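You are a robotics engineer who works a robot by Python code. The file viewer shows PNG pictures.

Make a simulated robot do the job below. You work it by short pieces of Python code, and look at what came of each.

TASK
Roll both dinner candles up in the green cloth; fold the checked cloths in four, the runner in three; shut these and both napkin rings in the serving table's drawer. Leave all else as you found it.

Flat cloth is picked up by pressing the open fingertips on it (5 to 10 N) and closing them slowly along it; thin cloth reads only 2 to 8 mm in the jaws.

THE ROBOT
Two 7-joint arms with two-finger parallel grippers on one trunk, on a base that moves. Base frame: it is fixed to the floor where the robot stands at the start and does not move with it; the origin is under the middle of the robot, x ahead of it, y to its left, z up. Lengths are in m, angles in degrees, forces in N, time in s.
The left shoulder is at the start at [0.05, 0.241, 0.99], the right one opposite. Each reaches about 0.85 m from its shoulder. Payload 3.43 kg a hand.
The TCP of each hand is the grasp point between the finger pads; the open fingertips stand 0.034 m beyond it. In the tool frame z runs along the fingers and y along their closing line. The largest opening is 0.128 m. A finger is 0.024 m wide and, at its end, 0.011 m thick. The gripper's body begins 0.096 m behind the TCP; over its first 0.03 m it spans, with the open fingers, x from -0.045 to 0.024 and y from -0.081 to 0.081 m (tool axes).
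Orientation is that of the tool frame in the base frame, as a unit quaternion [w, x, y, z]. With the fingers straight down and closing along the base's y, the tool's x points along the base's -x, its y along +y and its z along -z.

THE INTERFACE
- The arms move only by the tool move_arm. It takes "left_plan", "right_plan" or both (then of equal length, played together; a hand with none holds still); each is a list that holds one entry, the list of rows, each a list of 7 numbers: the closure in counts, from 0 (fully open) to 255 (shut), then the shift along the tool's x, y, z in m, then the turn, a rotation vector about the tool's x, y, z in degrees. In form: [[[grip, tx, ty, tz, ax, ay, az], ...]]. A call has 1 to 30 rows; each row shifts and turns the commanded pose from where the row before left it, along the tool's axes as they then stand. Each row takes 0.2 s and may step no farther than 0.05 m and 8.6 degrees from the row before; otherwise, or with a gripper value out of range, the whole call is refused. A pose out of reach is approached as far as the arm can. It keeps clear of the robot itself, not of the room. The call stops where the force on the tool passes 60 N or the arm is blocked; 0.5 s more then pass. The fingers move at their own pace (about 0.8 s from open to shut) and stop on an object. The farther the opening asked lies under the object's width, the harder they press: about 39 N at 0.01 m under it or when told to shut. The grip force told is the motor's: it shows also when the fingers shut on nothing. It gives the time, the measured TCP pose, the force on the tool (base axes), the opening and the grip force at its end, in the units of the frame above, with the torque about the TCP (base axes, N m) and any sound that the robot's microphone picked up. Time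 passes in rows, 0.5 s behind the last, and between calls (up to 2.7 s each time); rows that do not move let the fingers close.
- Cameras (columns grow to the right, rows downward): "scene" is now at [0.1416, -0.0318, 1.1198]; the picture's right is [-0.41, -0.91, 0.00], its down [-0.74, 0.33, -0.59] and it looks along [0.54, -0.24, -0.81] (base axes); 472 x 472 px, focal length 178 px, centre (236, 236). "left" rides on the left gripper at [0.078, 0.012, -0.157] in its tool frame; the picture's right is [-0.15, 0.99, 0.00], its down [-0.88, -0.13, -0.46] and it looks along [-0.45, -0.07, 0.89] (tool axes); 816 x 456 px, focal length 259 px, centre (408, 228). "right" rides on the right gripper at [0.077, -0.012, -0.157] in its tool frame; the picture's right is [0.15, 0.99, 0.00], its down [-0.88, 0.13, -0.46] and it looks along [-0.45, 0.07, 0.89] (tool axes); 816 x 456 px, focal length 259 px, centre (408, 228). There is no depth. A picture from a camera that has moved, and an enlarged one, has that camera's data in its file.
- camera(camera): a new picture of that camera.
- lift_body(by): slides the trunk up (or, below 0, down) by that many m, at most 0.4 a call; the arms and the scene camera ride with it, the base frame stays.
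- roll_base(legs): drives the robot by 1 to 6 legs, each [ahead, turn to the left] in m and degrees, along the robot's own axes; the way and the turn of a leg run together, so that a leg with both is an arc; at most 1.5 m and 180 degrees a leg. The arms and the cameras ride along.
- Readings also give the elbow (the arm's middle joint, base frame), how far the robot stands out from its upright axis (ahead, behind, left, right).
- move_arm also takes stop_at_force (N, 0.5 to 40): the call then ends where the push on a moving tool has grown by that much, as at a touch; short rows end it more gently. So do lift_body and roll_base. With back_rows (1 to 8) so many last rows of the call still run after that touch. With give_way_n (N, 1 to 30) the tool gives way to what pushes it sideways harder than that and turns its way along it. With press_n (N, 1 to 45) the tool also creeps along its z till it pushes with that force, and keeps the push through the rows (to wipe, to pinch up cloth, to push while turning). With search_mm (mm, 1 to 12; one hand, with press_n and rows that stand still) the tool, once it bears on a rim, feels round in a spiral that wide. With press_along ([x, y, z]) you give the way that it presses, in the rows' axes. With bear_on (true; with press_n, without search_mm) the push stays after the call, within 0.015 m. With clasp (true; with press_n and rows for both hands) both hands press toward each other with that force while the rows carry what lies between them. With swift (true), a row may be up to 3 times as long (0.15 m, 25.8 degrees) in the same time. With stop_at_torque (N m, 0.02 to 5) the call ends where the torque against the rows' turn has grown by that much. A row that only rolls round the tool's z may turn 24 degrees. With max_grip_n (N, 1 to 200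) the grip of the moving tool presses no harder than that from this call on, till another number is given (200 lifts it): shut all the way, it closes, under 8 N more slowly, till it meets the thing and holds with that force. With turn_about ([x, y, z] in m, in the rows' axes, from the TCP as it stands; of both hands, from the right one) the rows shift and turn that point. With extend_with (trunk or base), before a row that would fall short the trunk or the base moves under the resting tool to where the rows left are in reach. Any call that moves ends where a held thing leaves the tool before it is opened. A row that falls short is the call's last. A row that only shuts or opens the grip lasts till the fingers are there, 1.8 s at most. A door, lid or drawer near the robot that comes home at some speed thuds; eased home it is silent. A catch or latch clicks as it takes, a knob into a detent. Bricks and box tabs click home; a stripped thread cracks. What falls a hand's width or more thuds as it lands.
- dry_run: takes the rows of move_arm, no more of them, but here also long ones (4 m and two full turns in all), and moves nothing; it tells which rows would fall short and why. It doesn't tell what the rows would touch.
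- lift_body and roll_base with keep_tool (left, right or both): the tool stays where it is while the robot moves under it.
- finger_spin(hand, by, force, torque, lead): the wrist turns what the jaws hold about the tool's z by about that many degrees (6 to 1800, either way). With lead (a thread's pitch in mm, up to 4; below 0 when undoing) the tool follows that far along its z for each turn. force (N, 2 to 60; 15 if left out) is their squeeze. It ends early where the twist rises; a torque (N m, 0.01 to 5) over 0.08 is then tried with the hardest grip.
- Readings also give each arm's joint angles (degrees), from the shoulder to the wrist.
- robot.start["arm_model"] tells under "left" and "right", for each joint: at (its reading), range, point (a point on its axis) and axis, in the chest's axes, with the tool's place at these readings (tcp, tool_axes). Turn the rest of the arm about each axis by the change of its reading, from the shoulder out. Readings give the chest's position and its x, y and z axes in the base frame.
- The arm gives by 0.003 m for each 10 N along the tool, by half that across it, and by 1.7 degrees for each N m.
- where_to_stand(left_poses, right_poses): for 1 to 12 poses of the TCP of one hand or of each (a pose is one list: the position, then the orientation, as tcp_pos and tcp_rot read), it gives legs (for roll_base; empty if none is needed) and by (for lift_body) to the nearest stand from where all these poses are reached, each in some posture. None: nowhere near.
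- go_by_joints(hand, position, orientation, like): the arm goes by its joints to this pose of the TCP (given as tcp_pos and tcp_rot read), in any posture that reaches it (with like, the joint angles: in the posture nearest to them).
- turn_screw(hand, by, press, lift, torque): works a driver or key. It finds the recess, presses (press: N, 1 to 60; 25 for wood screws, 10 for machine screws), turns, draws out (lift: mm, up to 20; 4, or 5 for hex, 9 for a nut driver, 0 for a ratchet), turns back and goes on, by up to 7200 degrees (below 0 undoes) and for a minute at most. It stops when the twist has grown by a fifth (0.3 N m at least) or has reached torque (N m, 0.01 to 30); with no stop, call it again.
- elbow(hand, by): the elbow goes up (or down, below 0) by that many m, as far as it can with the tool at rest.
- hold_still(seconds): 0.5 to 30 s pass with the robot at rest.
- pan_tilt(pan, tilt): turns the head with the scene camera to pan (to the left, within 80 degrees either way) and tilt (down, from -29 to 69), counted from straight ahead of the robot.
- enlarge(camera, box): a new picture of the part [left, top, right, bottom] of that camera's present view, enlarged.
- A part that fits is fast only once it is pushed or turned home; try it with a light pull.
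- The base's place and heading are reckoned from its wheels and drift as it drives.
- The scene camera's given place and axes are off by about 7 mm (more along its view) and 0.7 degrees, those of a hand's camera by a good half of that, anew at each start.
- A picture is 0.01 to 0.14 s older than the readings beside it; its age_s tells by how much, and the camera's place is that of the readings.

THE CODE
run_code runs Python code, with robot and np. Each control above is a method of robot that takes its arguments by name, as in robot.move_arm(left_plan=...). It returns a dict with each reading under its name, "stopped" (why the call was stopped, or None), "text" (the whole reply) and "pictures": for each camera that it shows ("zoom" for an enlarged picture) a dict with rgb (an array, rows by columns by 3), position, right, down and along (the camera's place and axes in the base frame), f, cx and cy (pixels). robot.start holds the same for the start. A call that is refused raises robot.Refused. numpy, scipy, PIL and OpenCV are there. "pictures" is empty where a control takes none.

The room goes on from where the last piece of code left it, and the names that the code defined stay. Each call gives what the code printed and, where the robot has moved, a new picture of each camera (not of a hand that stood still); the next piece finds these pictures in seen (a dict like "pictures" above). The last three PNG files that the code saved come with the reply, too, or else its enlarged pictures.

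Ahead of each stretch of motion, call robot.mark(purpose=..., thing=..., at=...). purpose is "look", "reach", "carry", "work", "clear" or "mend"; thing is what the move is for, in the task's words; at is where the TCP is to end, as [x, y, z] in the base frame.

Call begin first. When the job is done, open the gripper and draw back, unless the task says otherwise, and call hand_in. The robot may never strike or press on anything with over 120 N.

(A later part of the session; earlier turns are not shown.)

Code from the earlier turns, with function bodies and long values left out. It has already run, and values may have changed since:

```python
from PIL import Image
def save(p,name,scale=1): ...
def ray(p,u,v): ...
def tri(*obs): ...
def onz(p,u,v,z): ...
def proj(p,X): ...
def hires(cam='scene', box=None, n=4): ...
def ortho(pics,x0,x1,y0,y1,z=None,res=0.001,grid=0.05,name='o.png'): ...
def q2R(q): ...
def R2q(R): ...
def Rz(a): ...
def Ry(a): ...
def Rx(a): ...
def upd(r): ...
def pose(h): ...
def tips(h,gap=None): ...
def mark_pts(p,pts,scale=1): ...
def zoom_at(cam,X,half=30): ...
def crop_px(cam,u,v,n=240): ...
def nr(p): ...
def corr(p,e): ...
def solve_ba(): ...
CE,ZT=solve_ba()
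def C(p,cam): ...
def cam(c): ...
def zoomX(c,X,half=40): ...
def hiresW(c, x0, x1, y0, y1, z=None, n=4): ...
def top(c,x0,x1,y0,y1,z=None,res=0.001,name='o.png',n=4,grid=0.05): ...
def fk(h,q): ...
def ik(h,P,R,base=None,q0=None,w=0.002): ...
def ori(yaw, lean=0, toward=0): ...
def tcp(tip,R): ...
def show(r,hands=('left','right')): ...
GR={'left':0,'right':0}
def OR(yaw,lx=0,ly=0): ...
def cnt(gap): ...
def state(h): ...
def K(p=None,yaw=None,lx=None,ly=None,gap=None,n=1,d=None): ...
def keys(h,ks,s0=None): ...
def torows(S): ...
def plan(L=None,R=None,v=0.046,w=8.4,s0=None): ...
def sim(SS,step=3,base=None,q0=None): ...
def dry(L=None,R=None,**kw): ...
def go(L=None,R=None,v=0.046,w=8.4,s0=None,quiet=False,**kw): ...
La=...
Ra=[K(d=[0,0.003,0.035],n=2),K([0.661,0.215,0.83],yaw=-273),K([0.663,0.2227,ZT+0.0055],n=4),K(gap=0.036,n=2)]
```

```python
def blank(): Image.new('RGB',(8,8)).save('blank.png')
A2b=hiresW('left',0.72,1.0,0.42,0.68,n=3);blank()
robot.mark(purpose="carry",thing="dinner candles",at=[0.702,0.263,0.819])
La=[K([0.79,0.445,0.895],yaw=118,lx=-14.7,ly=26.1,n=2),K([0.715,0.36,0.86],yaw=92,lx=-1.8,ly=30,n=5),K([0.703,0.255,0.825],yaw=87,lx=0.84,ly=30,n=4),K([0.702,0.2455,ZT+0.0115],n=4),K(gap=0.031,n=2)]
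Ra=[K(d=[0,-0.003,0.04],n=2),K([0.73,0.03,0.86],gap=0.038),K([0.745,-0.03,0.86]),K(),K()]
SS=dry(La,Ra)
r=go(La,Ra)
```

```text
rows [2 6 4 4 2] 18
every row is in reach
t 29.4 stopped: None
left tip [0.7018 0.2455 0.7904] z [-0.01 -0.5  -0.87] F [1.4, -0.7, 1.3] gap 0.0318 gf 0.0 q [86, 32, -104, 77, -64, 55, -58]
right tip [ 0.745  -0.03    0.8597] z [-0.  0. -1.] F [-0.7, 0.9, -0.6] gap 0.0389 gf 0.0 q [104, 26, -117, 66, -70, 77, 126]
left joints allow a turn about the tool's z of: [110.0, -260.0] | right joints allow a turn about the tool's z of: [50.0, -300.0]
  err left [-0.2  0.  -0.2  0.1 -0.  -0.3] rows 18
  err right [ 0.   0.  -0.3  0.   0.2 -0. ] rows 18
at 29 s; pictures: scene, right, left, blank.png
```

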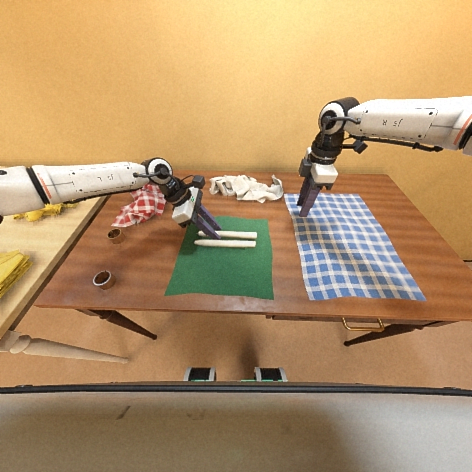

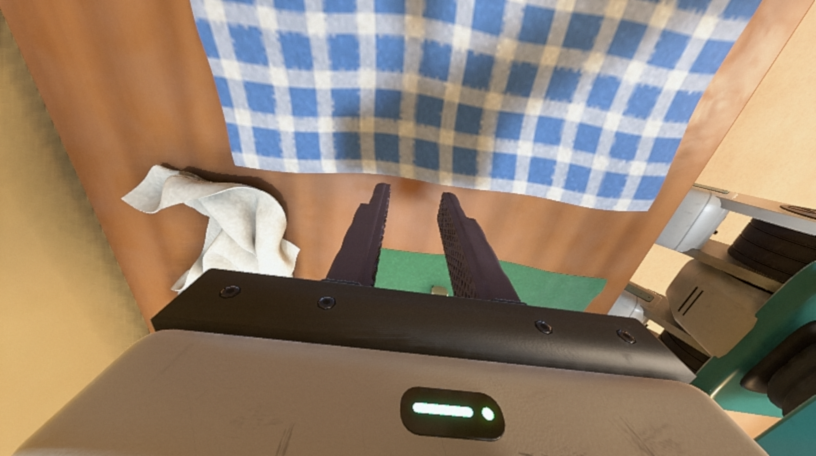

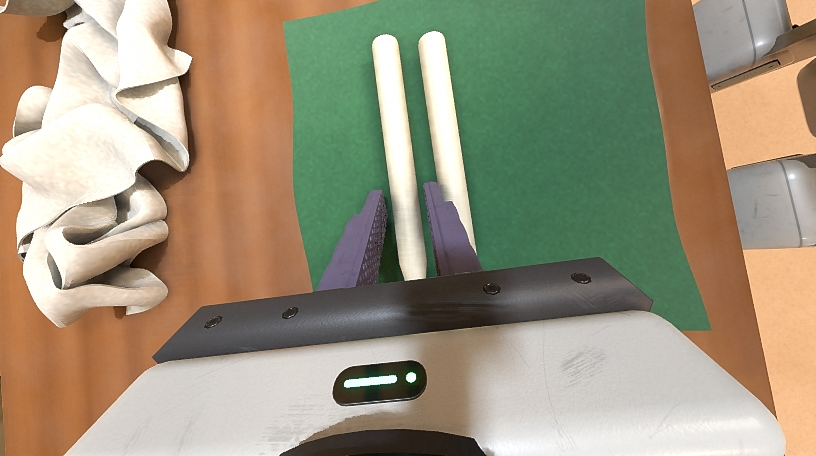

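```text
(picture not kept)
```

```python
RV1=hiresW('left',0.85,1.08,-0.03,0.32,z=ZT+0.02,n=3);RV2=hiresW('right',0.85,1.08,-0.03,0.15,z=ZT+0.02,n=3);blank()
robot.mark(purpose="reach",thing="green cloth",at=[0.765,0.311,0.814])
La=[K(d=[0.001,0.016,0.03],n=2),K([0.762,0.312,0.81],lx=0,ly=0,gap=0.037),K([0.765,0.311,ZT+0.006],n=3)]
Ra=[K(d=[0.001,0.02,-0.004],n=2),K([0.756,0.117,0.81],gap=0.037),K([0.756,0.121,ZT+0.006],n=3)]
SS=dry(La,Ra)
r=go(La,Ra)
r=go([K(n=5)],[K(n=5)],press_n=7,max_grip_n=200)
```

```text
rows [2 5 3] 10
every row is in reach
t 31.9 stopped: None
left tip [0.7648 0.311  0.7848] z [-0.   -0.01 -1.  ] F [0.5, 0.9, -0.8] gap 0.0377 gf 0.1 q [93, 12, -115, 53, -72, 73, -55]
right tip [0.7555 0.1215 0.7856] z [-0.  0. -1.] F [1.1, 0.7, -0.8] gap 0.0389 gf 0.1 q [93, 3, -115, 47, -70, 74, 133]
left joints allow a turn about the tool's z of: [110.0, -230.0] | right joints allow a turn about the tool's z of: [40.0, -300.0]
  err left [-0.2  0.  -0.2 -0.4  0.   0.5] rows 10
  err right [-0.5  0.5  0.6  0.   0.   0. ] rows 10
t 33.2 stopped: None
left tip [0.7653 0.3108 0.7809] z [ 0.01 -0.   -1.  ] F [0.8, 1.8, 6.0] gap 0.0366 gf 0.1 q [93, 12, -115, 52, -72, 72, -55]
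right tip [0.7561 0.1215 0.781 ] z [ 0.  0. -1.] F [-0.3, 0.4, 8.6] gap 0.0359 gf 0.5 q [92, 3, -115, 47, -71, 73, 133]
left joints allow a turn about the tool's z of: [110.0, -230.0] | right joints allow a turn about the tool's z of: [40.0, -300.0]
  err left [ 0.5 -0.2 -3.9  0.  -0.3 -0.5] rows 5
  err right [ 0.6  0.  -4.6  0.  -0.4 -0.1] rows 5
at 33 s; pictures: scene, right, left, blank.png
```

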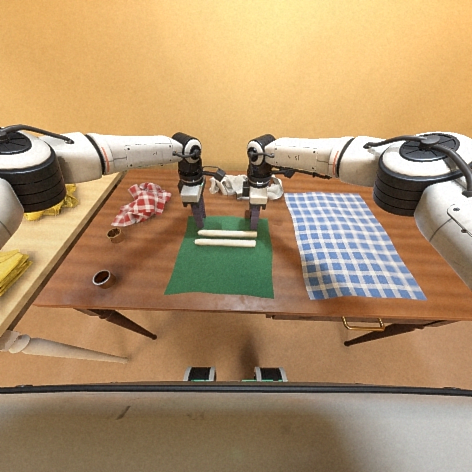

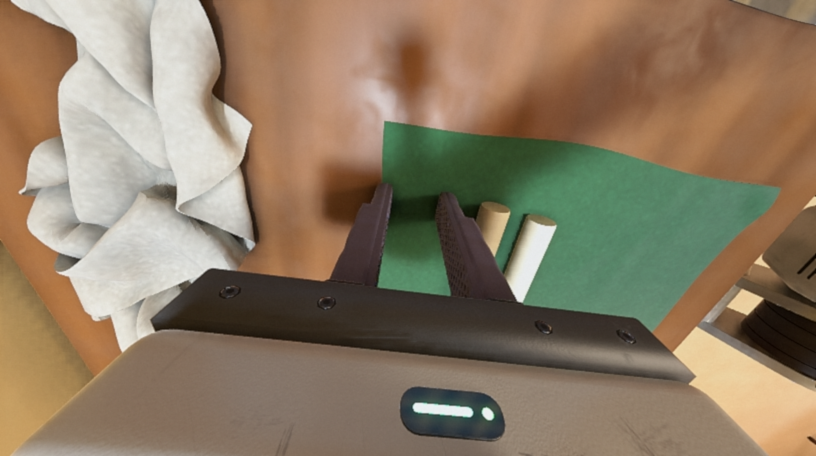

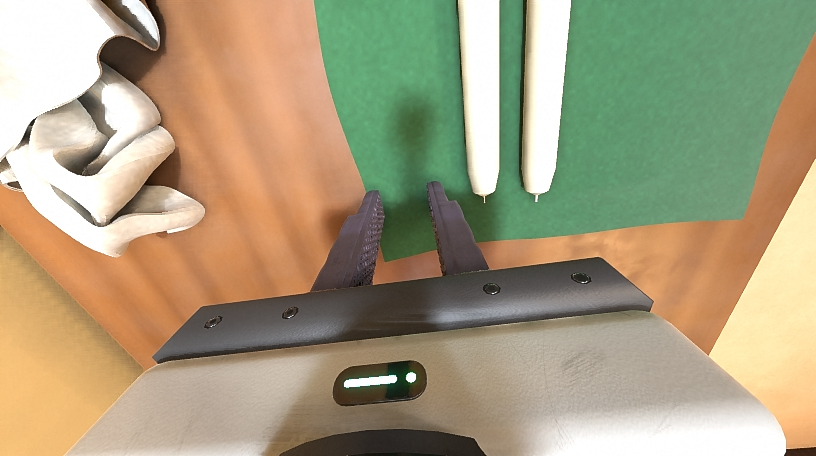

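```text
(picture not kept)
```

```python
robot.mark(purpose="work",thing="green cloth",at=[0.75,0.311,0.815])
k=[K(d=[-0.015,0.0008,0],gap=0.0,n=6),K(n=2)]
r=go(k,k,press_n=7)
def handzoom(hs=('left','right'),half=57,name='z.png'):
    ims=[]
    for h in hs:
        p,R=pose(h);ims.append(zoomX(h,p+0.034*R[:,2],half)['rgb'])
    Image.fromarray(np.hstack(ims).astype(np.uint8)).save(name)
handzoom()
```

```text
t 39.8 stopped: None
left tip [0.7511 0.311  0.7809] z [ 0.01 -0.01 -1.  ] F [1.1, 0.5, 7.6] gap 0.0019 gf 24.3 q [94, 15, -115, 59, -73, 71, -52]
right tip [0.7422 0.1223 0.781 ] z [ 0.  0. -1.] F [1.8, 1.6, 6.9] gap 0.0078 gf 4.5 q [94, 5, -116, 54, -71, 72, 137]
left joints allow a turn about the tool's z of: [120.0, -230.0] | right joints allow a turn about the tool's z of: [40.0, -310.0]
  err left [ 0.8 -0.6  0.   0.  -0.1  0.4] rows 8
  err right [ 1.1 -0.1 -0.  -0.1  0.1 -0.1] rows 8
at 40 s; pictures: scene, right, left, z.png
```

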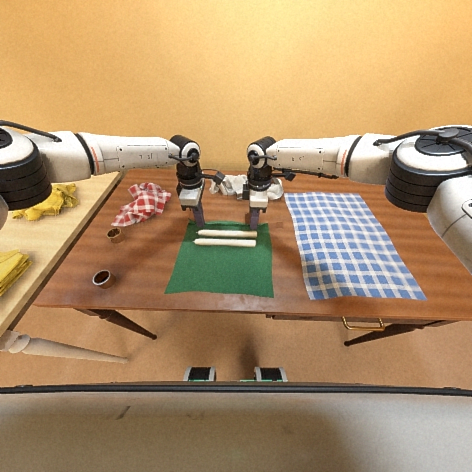

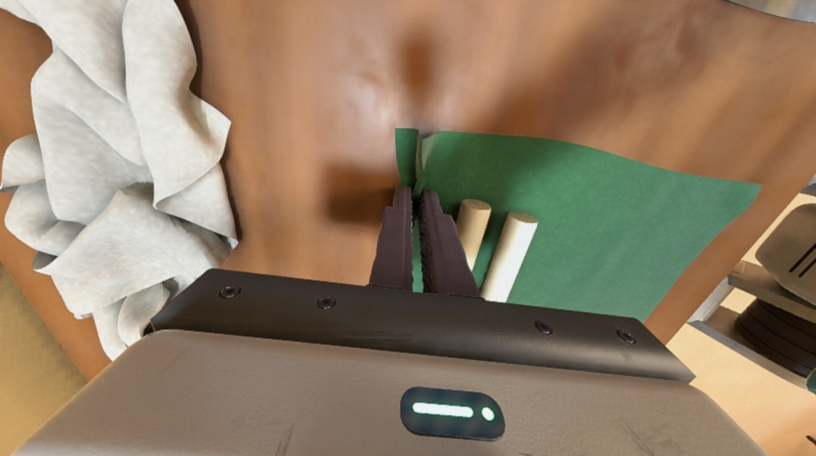

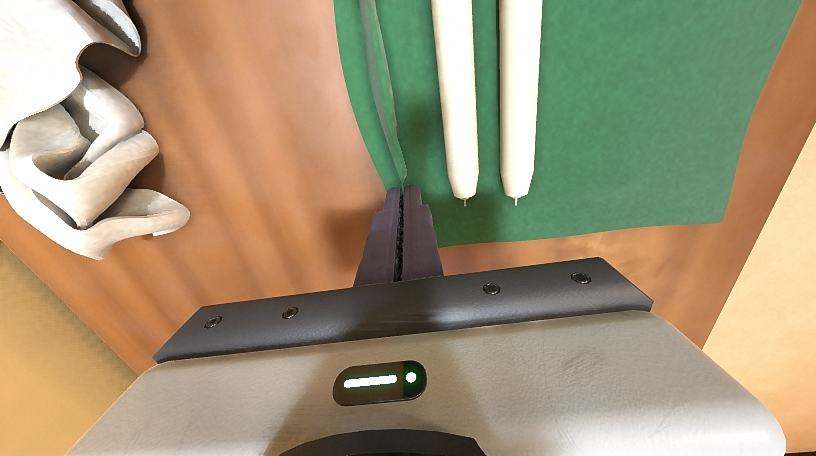

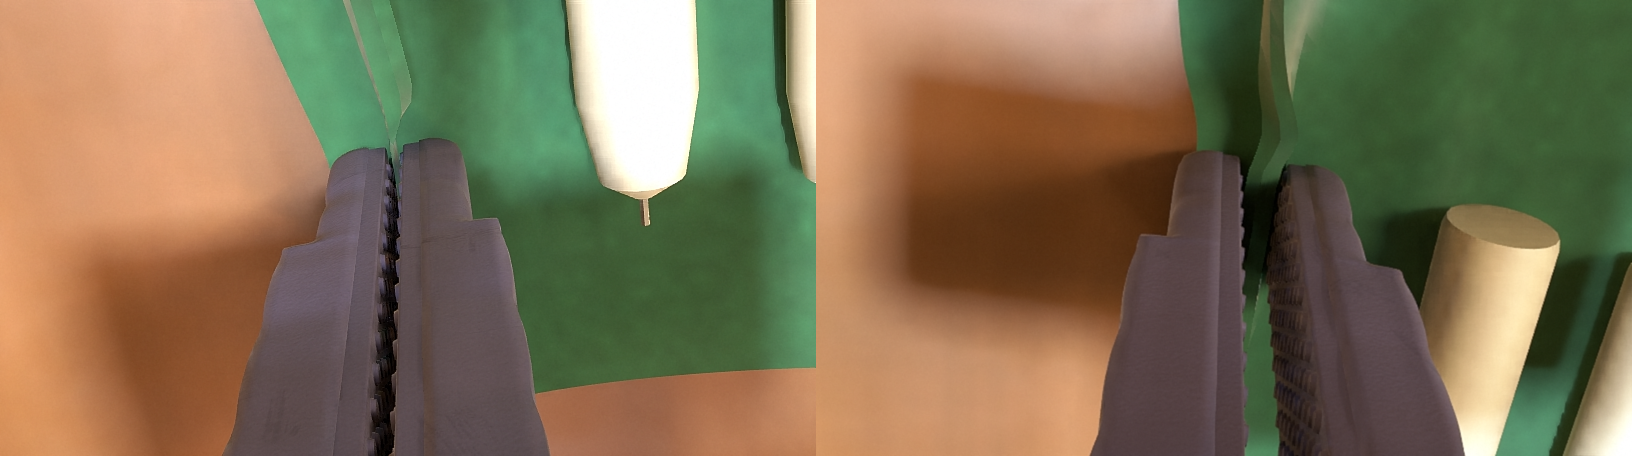

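```python
r=show(robot.hold_still(seconds=0.5))
handzoom()
```

```text
t 40.3 stopped: None
left tip [0.7511 0.311  0.7809] z [ 0.01 -0.01 -1.  ] F [1.2, 0.5, 7.8] gap 0.0019 gf 24.7 q [94, 15, -115, 59, -73, 71, -52]
right tip [0.7422 0.1223 0.781 ] z [ 0.  0. -1.] F [1.9, 1.6, 7.0] gap 0.0078 gf 4.6 q [94, 5, -116, 54, -71, 72, 137]
at 40 s; pictures: scene, z.png
```

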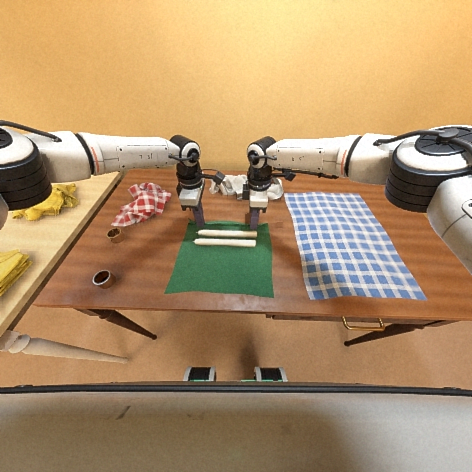

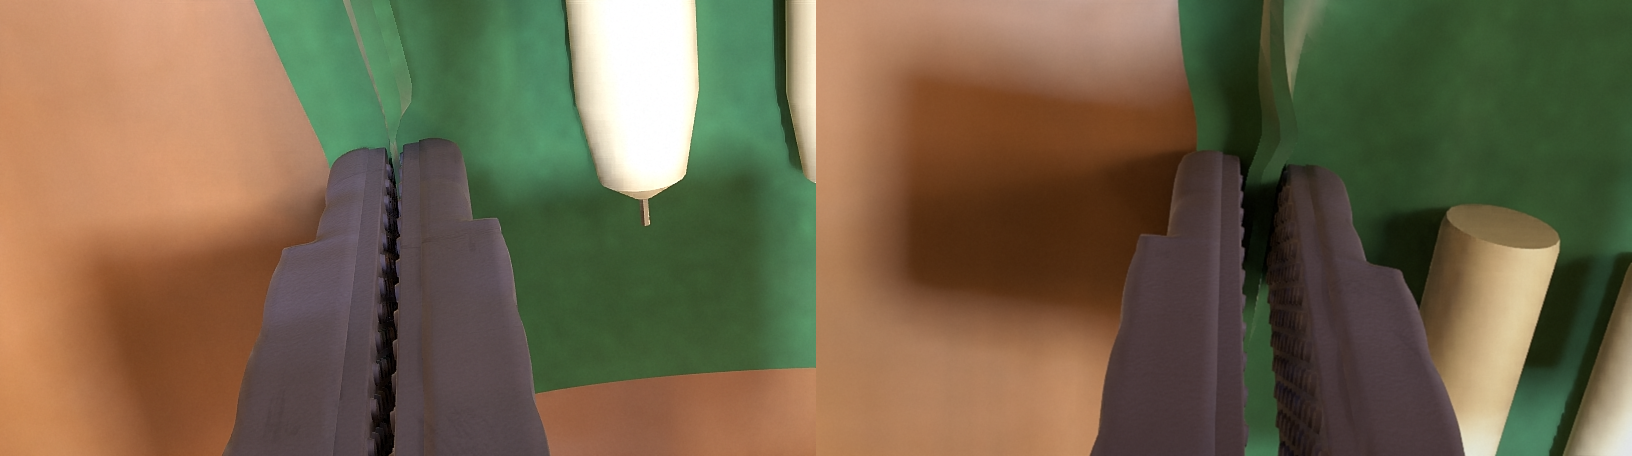

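```python
r=robot.move_arm(right_plan=[[[255,0,0,0,0,0,0]]*2],max_grip_n=200);show(r)
print(r['text'][-400:])
handzoom()
```

```text
t 40.8 stopped: None
left tip [0.7511 0.3109 0.7809] z [ 0.01 -0.01 -1.  ] F [1.1, 0.5, 7.7] gap 0.0019 gf 24.1 q [94, 15, -115, 59, -73, 71, -52]
right tip [0.7422 0.1223 0.781 ] z [ 0.  0. -1.] F [1.8, 1.5, 6.9] gap 0.0078 gf 4.3 q [94, 5, -116, 54, -71, 72, 137]
right joints allow a turn about the tool's z of: [40.0, -310.0]
71.3, 71.9, 136.9]
right_elbow: [0.522, -0.064, 1.137]
right joints allow a turn about the tool's z of: [40.0, -310.0]
trunk travel left (down, up): [-0.301, 0.1]
robot x, y, heading: [0.1634, 0.1942, -0.6]
stands out: [0.65, 0.28, 0.38, 0.32]
chest position: [0.164, 0.1914, 1.1265]
chest axes: [[0.9999, -0.013, 0.0015], [0.013, 0.9999, 0.0001], [-0.0015, -0.0001, 1.0]]
head pan, tilt: [0.0, 51.9]
at 41 s; pictures: scene, z.png
```

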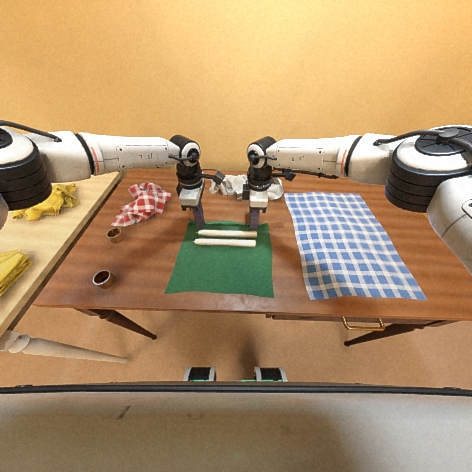

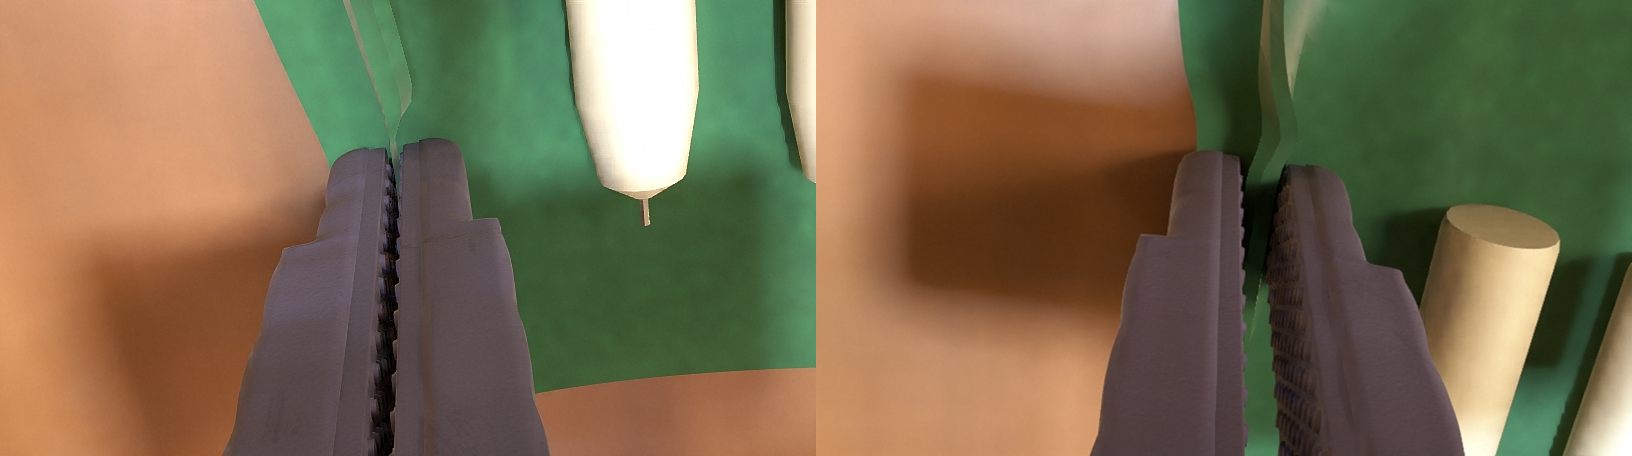

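```python
r=robot.move_arm(right_plan=[[[228,0,0,0,0,0,0],[255,0,0,0,0,0,0],[255,0,0,0,0,0,0]]]);show(r)
handzoom()
```

```text
t 47.7 stopped: None
left tip [0.7512 0.3109 0.7809] z [ 0.01 -0.01 -1.  ] F [0.7, 0.6, 8.2] gap 0.0019 gf 23.9 q [94, 15, -115, 59, -73, 71, -52]
right tip [0.7424 0.1221 0.7811] z [-0. -0. -1.] F [-0.4, 0.0, 3.7] gap 0.0063 gf 19.1 q [93, 5, -116, 53, -71, 72, 137]
right joints allow a turn about the tool's z of: [40.0, -310.0]
at 48 s; pictures: scene, z.png
```

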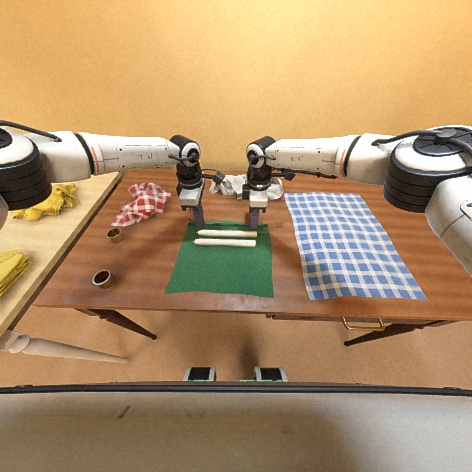

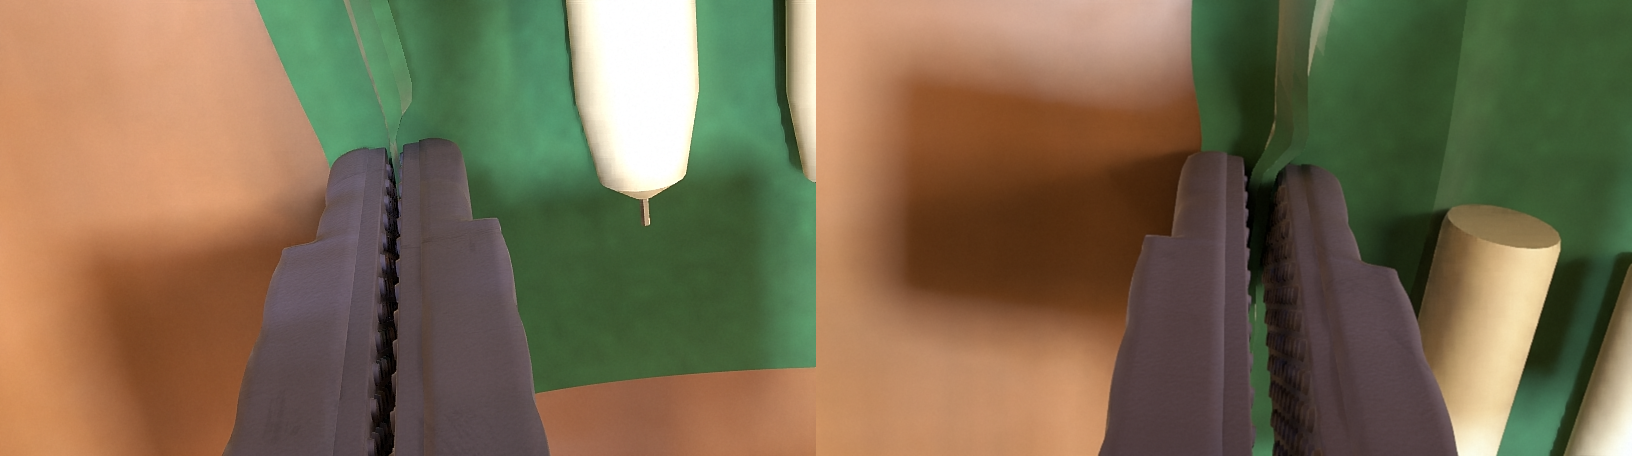

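```python
GR['right']=255
robot.mark(purpose="work",thing="green cloth",at=[0.647,0.315,0.84])
def rel(h,pts):
    s=state(h);u=np.array([np.cos(np.radians(-3)),np.sin(np.radians(-3))])
    return [K([s[0]+dx*u[0],s[1]+dx*u[1],0.781+dz],lx=l*u[0],ly=l*u[1],n=n) for dx,dz,l,n in pts]
pts=[(-0.010,0.024,-10,3),(-0.030,0.040,-24,3),(-0.055,0.044,-38,3),(-0.078,0.038,-50,3)]
La,Ra=rel('left',pts),rel('right',pts)
SS=dry(La,Ra)
r=go(La,Ra)
handzoom(half=100)
```

```text
rows [3 3 3 3] 12
right hand would fall short: row 11, 12 (row 11: joint 5, 7 at its end (1 is at the shoulder); short by 0.005 m and 2.0 degrees; another posture of the arm reaches the last pose; with extend_with the robot looks for a place from which the rows are in reach)
t 50.7 stopped: None
left tip [0.6793 0.3148 0.8168] z [ 0.71 -0.03 -0.7 ] F [1.1, 0.2, 1.3] gap 0.0019 gf 24.6 q [101, 32, -128, 126, -151, 70, 24]
right tip [0.6752 0.1251 0.8182] z [ 0.7  -0.03 -0.72] F [-2.0, -1.0, -0.3] gap 0.0063 gf 19.9 q [56, 24, -79, 118, -164, 97, 173]
right hand out of reach, approached as far as the arm can: row 11 (row 11: joint 5, 7 at its end (1 is at the shoulder); short by 0.005 m and 2.0 degrees) | left joints allow a turn about the tool's z of: [210.0, -180.0] | right joints allow a turn about the tool's z of: [0.0, -360.0]
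  err left [ 6.  -0.1 -2.2 -0.1  4.5 -0.5] rows 12
  err right [10.7 -1.1 -0.8  0.   5.8 -0.5] rows 12
at 51 s; pictures: scene, right, left, z.png
```

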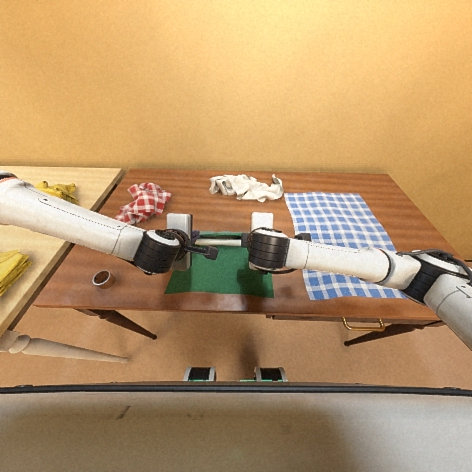

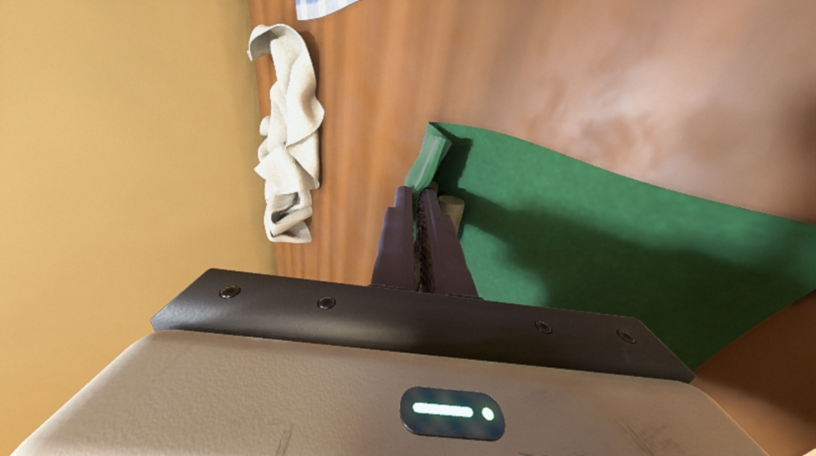

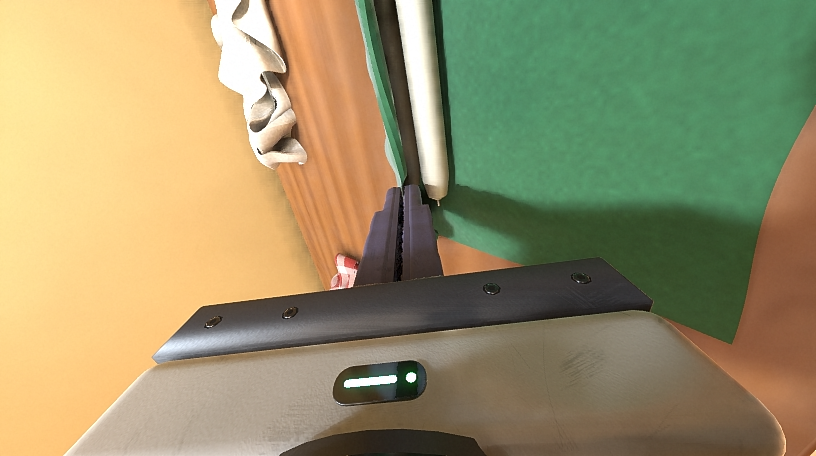

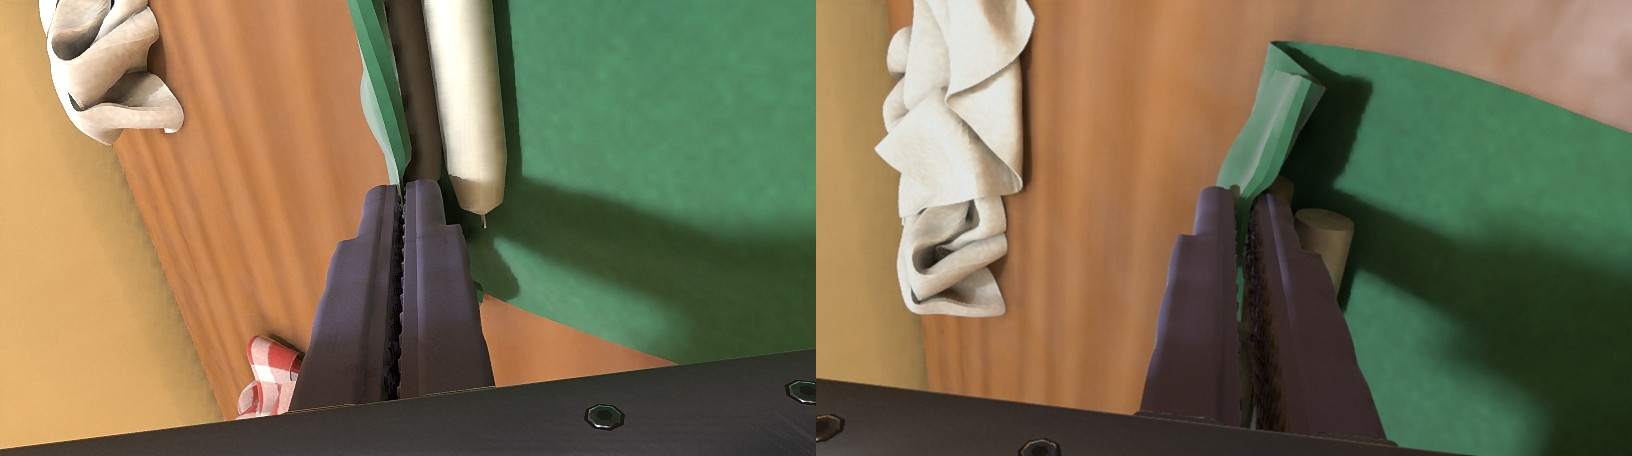

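```python
a=zoomX('scene',[0.68,0.22,0.8],40)['rgb']
b=zoomX('right',[0.69,0.09,0.8],45)['rgb']
c=zoomX('left',[0.68,0.27,0.8],70)['rgb']
Image.fromarray(np.hstack([a[:456],b[:,150:650],c[:,150:650]]).astype(np.uint8)).save('z.png')
def fwd(h,dx,dz,l,n=3,gap=None,s=None):
    s=state(h) if s is None else s;u=np.array([np.cos(np.radians(-3)),np.sin(np.radians(-3))])
    return K([s[0]+dx*u[0],s[1]+dx*u[1],s[2]+dz],lx=l*u[0],ly=l*u[1],n=n,gap=gap)
for l in(-40,-35):
    SS=dry([fwd('left',-0.02,-0.001,l)],[fwd('right',-0.026,-0.002,l)])
```

```text
rows [3] 3
every row is in reach
rows [3] 3
every row is in reach
at 51 s; pictures: scene, z.png
```

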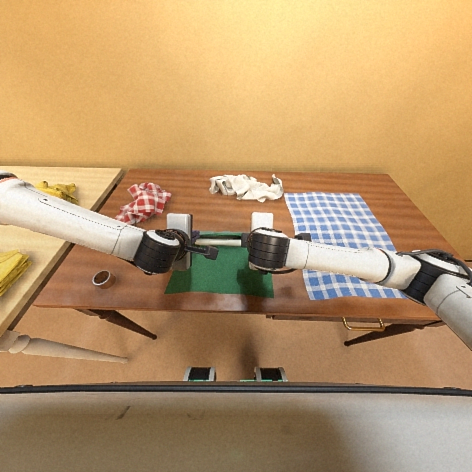

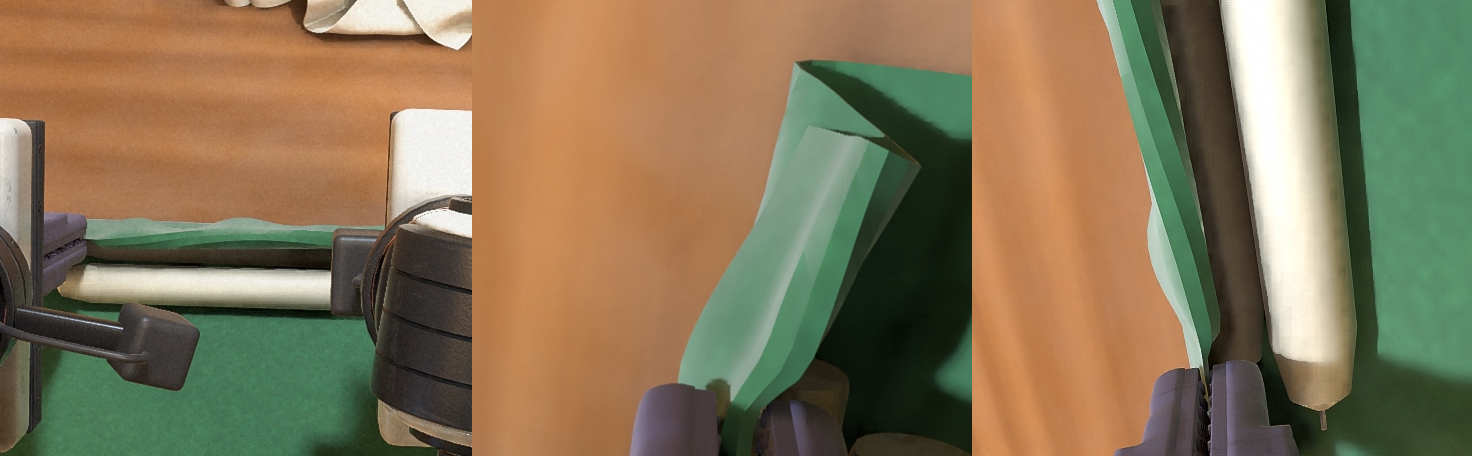

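```python
p=top('left',0.46,0.78,0.12,0.40,name=None,z=0.792);a=ortho(p,0.46,0.78,0.12,0.40,z=0.792,res=0.0005,name='o1.png',grid=0.02)
p=top('right',0.46,0.78,0.02,0.16,name=None,z=0.792);a=ortho(p,0.46,0.78,0.02,0.16,z=0.792,res=0.0005,name='o2.png',grid=0.02)
```

```text
at 51 s; pictures: o1.png, o2.png
```

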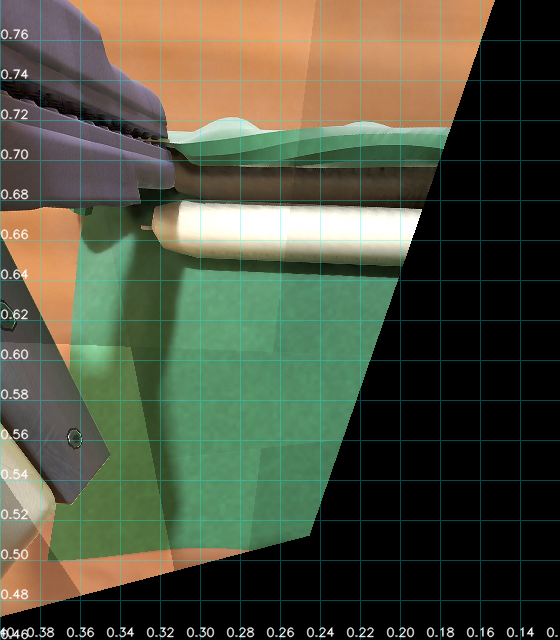

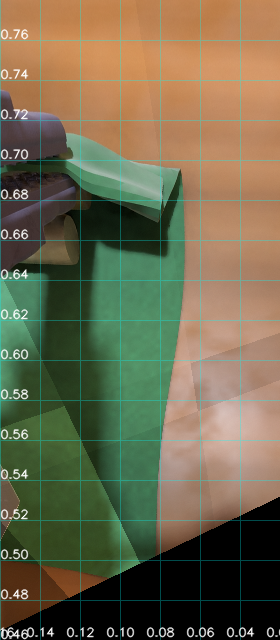

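```python
def ok(L=None,R=None,**kw):
    SS,RW,n=plan(L,R,**kw);N=int(n.sum())
    if N>30:
        idx=np.unique(np.round(np.linspace(0,N,31)).astype(int));RW={h:torows(S[idx]) for h,S in SS.items()}
    t=robot.dry_run(**{h+'_plan':[x] for h,x in RW.items()})['text']
    good='every row is in reach' in t
    if not good: print('DRY',n,t)
    return good
for l in(-38,-34,-30,-26):
    La=[fwd('left',-0.03,0.0,(l-45)/2,4),fwd('left',-0.050,-0.004,l,4)];Ra=[fwd('right',-0.033,-0.001,(l-43)/2,4),fwd('right',-0.055,-0.005,l,4)]
    if ok(La,Ra):
        print('lean',l);r=go(La,Ra);break
handzoom(half=80)
```

```text
lean -38
t 53.5 stopped: None
left tip [0.6294 0.3174 0.8132] z [ 0.62 -0.03 -0.79] F [0.4, 0.1, 2.0] gap 0.0019 gf 24.3 q [102, 34, -126, 132, -143, 71, 22]
right tip [0.6199 0.1277 0.8146] z [ 0.62 -0.04 -0.79] F [-0.7, 0.3, 0.8] gap 0.0063 gf 20.4 q [52, 22, -76, 124, -160, 106, 173]
left joints allow a turn about the tool's z of: [210.0, -200.0] | right joints allow a turn about the tool's z of: [0.0, -340.0]
  err left [ 0.   0.   0.4  0.1 -0.2  0.2] rows 8
  err right [-0.3 -0.3  1.4 -0.  -0.   0.2] rows 8
at 53 s; pictures: scene, right, left, z.png
```

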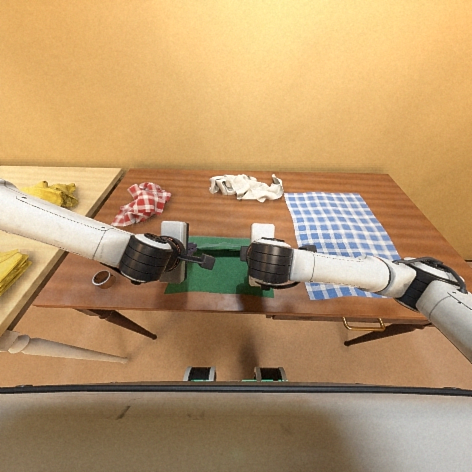

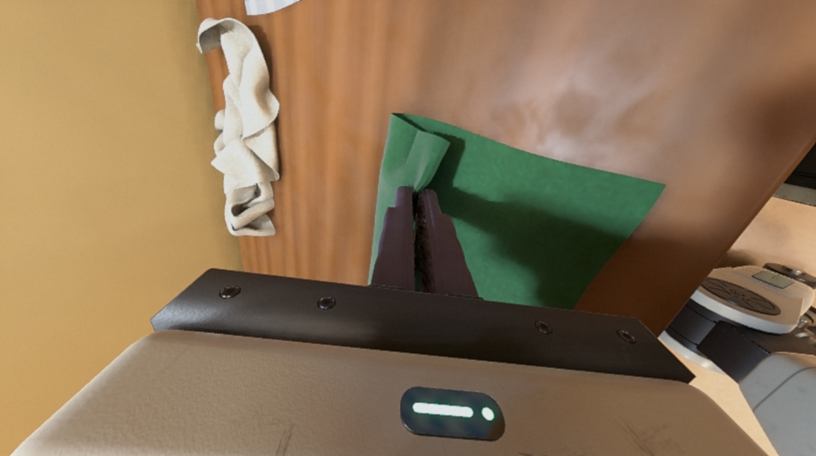

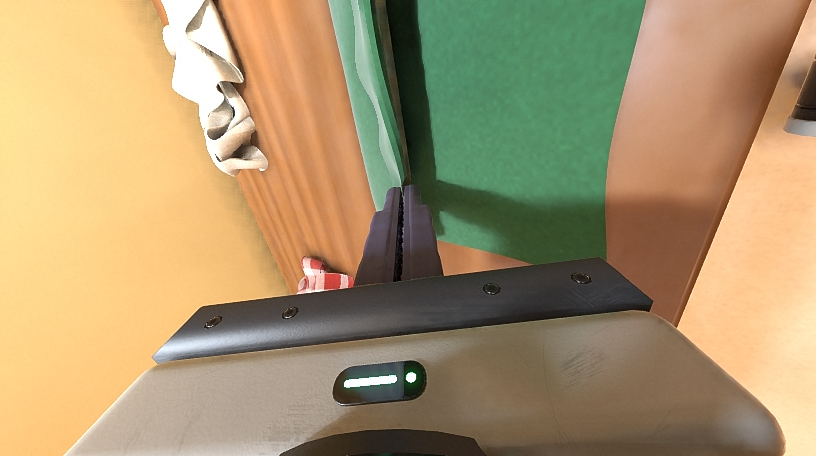

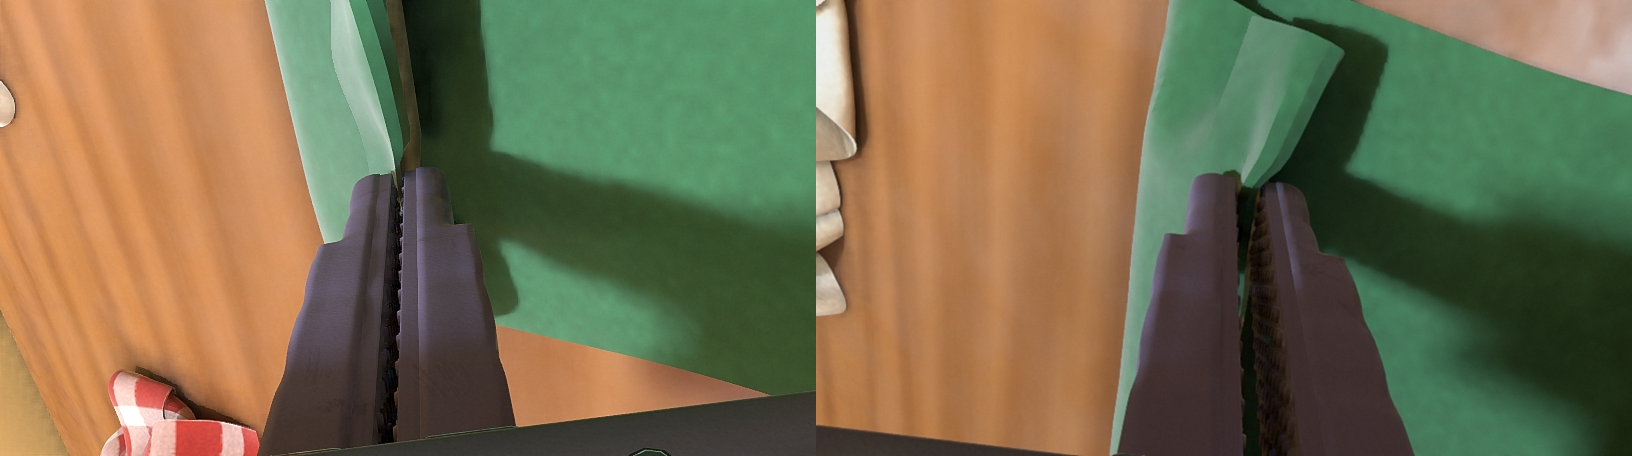

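```python
p=top('left',0.44,0.72,0.12,0.40,name=None,z=0.781);a=ortho(p,0.44,0.72,0.12,0.40,z=0.781,res=0.0005,name='o1.png',grid=0.02)
p=top('right',0.44,0.72,0.02,0.22,name=None,z=0.781);a=ortho(p,0.44,0.72,0.02,0.22,z=0.781,res=0.0005,name='o2.png',grid=0.02)
z=zoomX('scene',[0.64,0.22,0.8],40)
save(z,'z.png',1.5)
print(proj(z,np.array([[0.64,0.23,0.792],[0.63,0.23,0.792],[0.65,0.23,0.792],[0.66,0.23,0.792]]))*1.5, z['position'])
```

```text
[[337.42565072 389.66292429]
 [336.27164185 412.85676377]
 [338.55479284 366.96886896]
 [339.65986341 344.75861583]] [0.31713292 0.18963412 1.26245354]
at 53 s; pictures: o1.png, o2.png, z.png
```

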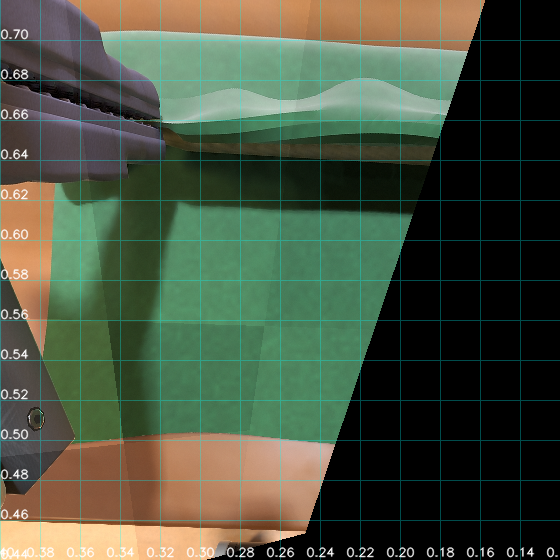

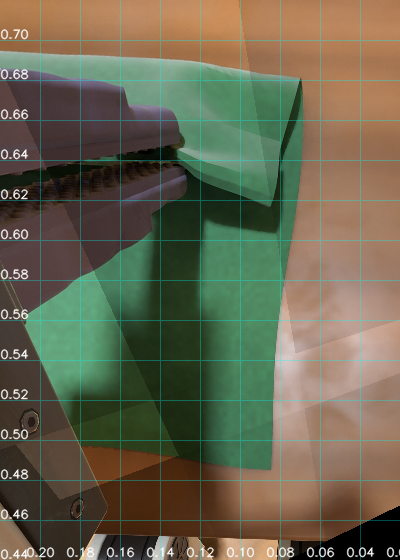

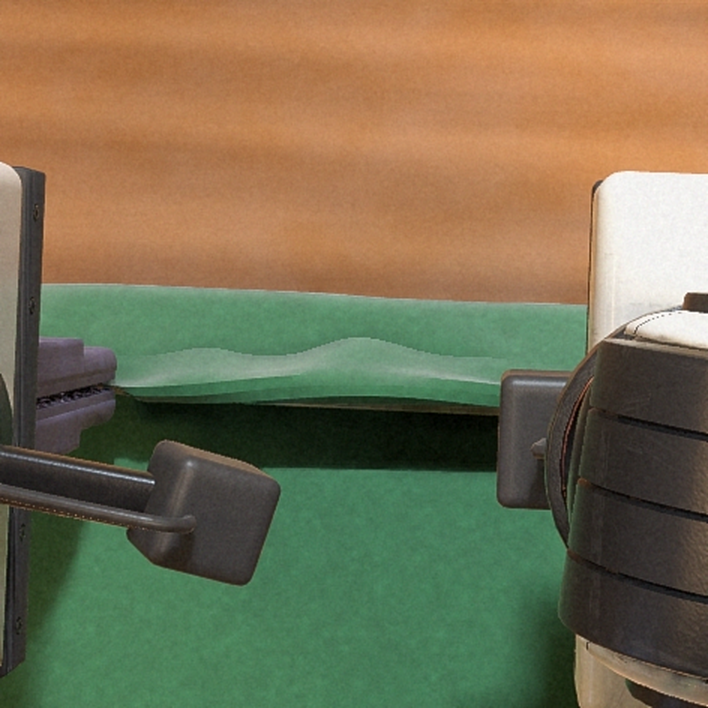

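```python
robot.mark(purpose="clear",thing="green cloth",at=[0.63,0.25,0.9])
La=[fwd('left',-0.001,-0.005,-37,2),fwd('left',-0.001,-0.005,-37,3,gap=0.05),fwd('left',-0.012,0.025,-26,3),K([0.64,0.30,0.865],yaw=60,lx=-10,ly=0,gap=0.08),K([0.665,0.224,0.85],yaw=-3,lx=0,ly=0,gap=0.128)]
Ra=[fwd('right',-0.001,-0.006,-37,2),fwd('right',-0.001,-0.006,-37,3,gap=0.05),fwd('right',-0.012,0.025,-26,3),K([0.62,0.03,0.88],yaw=-255,lx=-10,ly=0),K([0.60,-0.2,0.92],yaw=-200,lx=0,ly=0)]
if ok(La,Ra): r=go(La,Ra)
z=zoomX('scene',[0.64,0.22,0.8],50);z2=zoomX('left',[0.64,0.22,0.8],130)
Image.fromarray(np.hstack([z['rgb'][:456],z2['rgb']]).astype(np.uint8)).save('z.png')
```

```text
t 59.0 stopped: None
left tip [0.6653 0.2245 0.8498] z [ 0.  0. -1.] F [-0.1, -0.1, -0.1] gap 0.128 gf 0.0 q [102, 13, -108, 80, -76, 77, -119]
right tip [ 0.6009 -0.2     0.9195] z [-0.  0. -1.] F [0.4, -0.2, -0.5] gap 0.0503 gf 0.0 q [76, 67, -60, 100, -92, 107, 50]
left joints allow a turn about the tool's z of: [50.0, -310.0] | right joints allow a turn about the tool's z of: [120.0, -220.0]
  err left [ 0.3  0.5 -0.2  0.3 -0.   0. ] rows 22
  err right [ 0.9 -0.  -0.5  0.3  0.2 -0.3] rows 22
at 59 s; pictures: scene, right, left, z.png
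```

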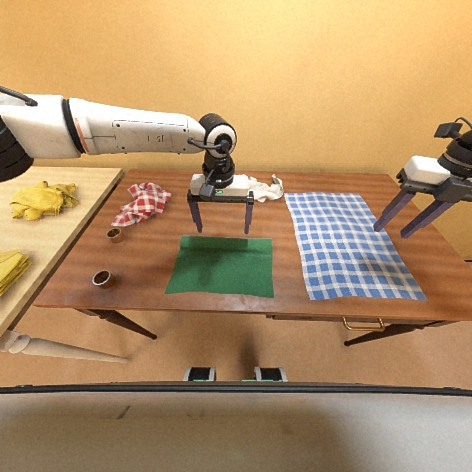

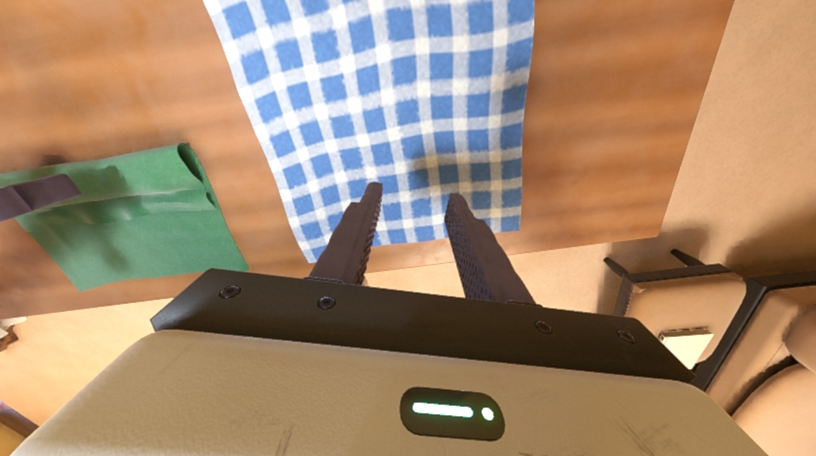

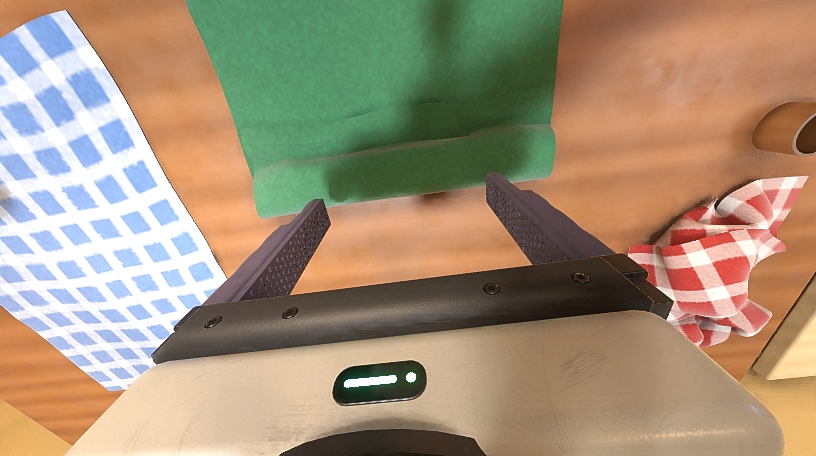

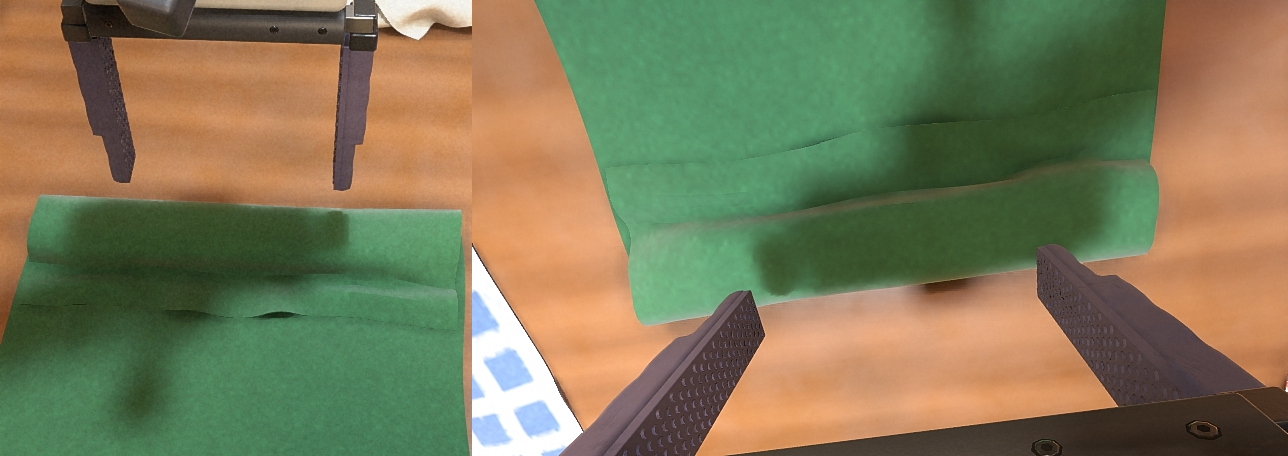

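```python
p=top('left',0.52,0.72,0.04,0.40,name='o1.png',z=0.804,res=0.0005,grid=0.02)
z=zoomX('right',[0.64,0.09,0.79],50);save(z,'z.png')
```

```text
at 59 s; pictures: o1.png, z.png
```

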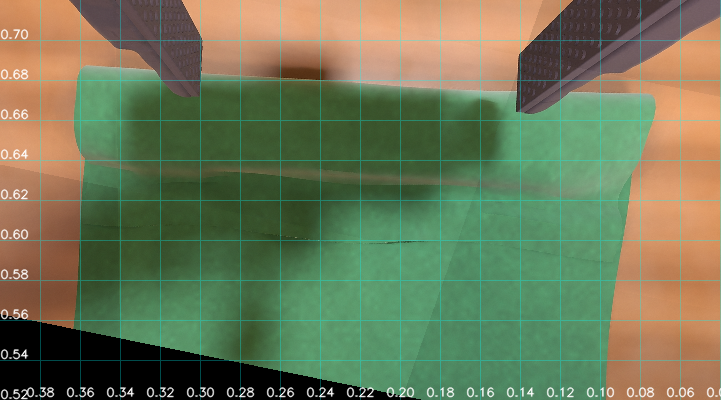

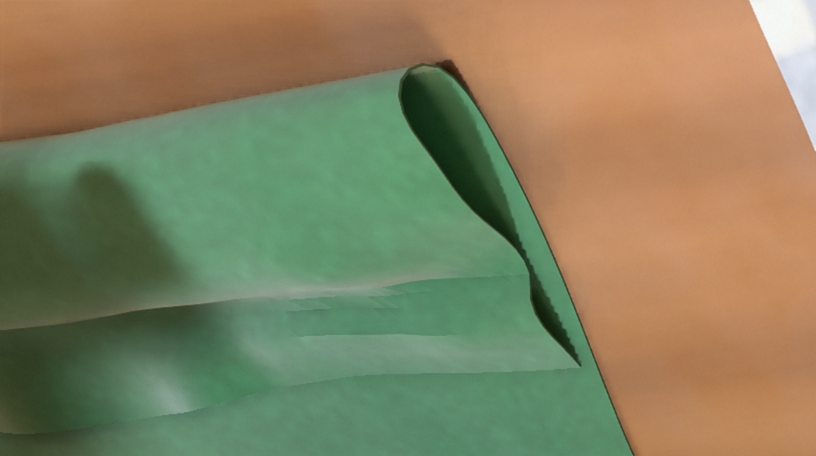

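```python
robot.mark(purpose="work",thing="green cloth",at=[0.605,0.225,0.838])
r=go([K([0.670,0.222,0.808],n=4)],quiet=True)
r=go([K(n=4),K(d=[-0.066,0.0035,0],n=10)],press_n=4)
def rollviews(x):
    z=zoomX('scene',[x,0.22,0.8],50);z2=zoomX('left',[x,0.22,0.8],130);z3=zoomX('right',[x,0.09,0.79],50)
    Image.fromarray(np.hstack([z['rgb'][:456],z2['rgb'],z3['rgb'][:,200:650]]).astype(np.uint8)).save('z.png')
rollviews(0.61)
```

```text
t 63.5 stopped: None
left tip [0.6055 0.2245 0.8031] z [ 0.01 -0.   -1.  ] F [1.9, 1.0, 4.3] gap 0.128 gf 0.1 q [100, 16, -111, 95, -83, 71, -106]
left joints allow a turn about the tool's z of: [60.0, -300.0]
  err left [ 1.1 -0.4 -4.5  0.1 -0.3  0. ] rows 14
at 64 s; pictures: scene, left, z.png
```

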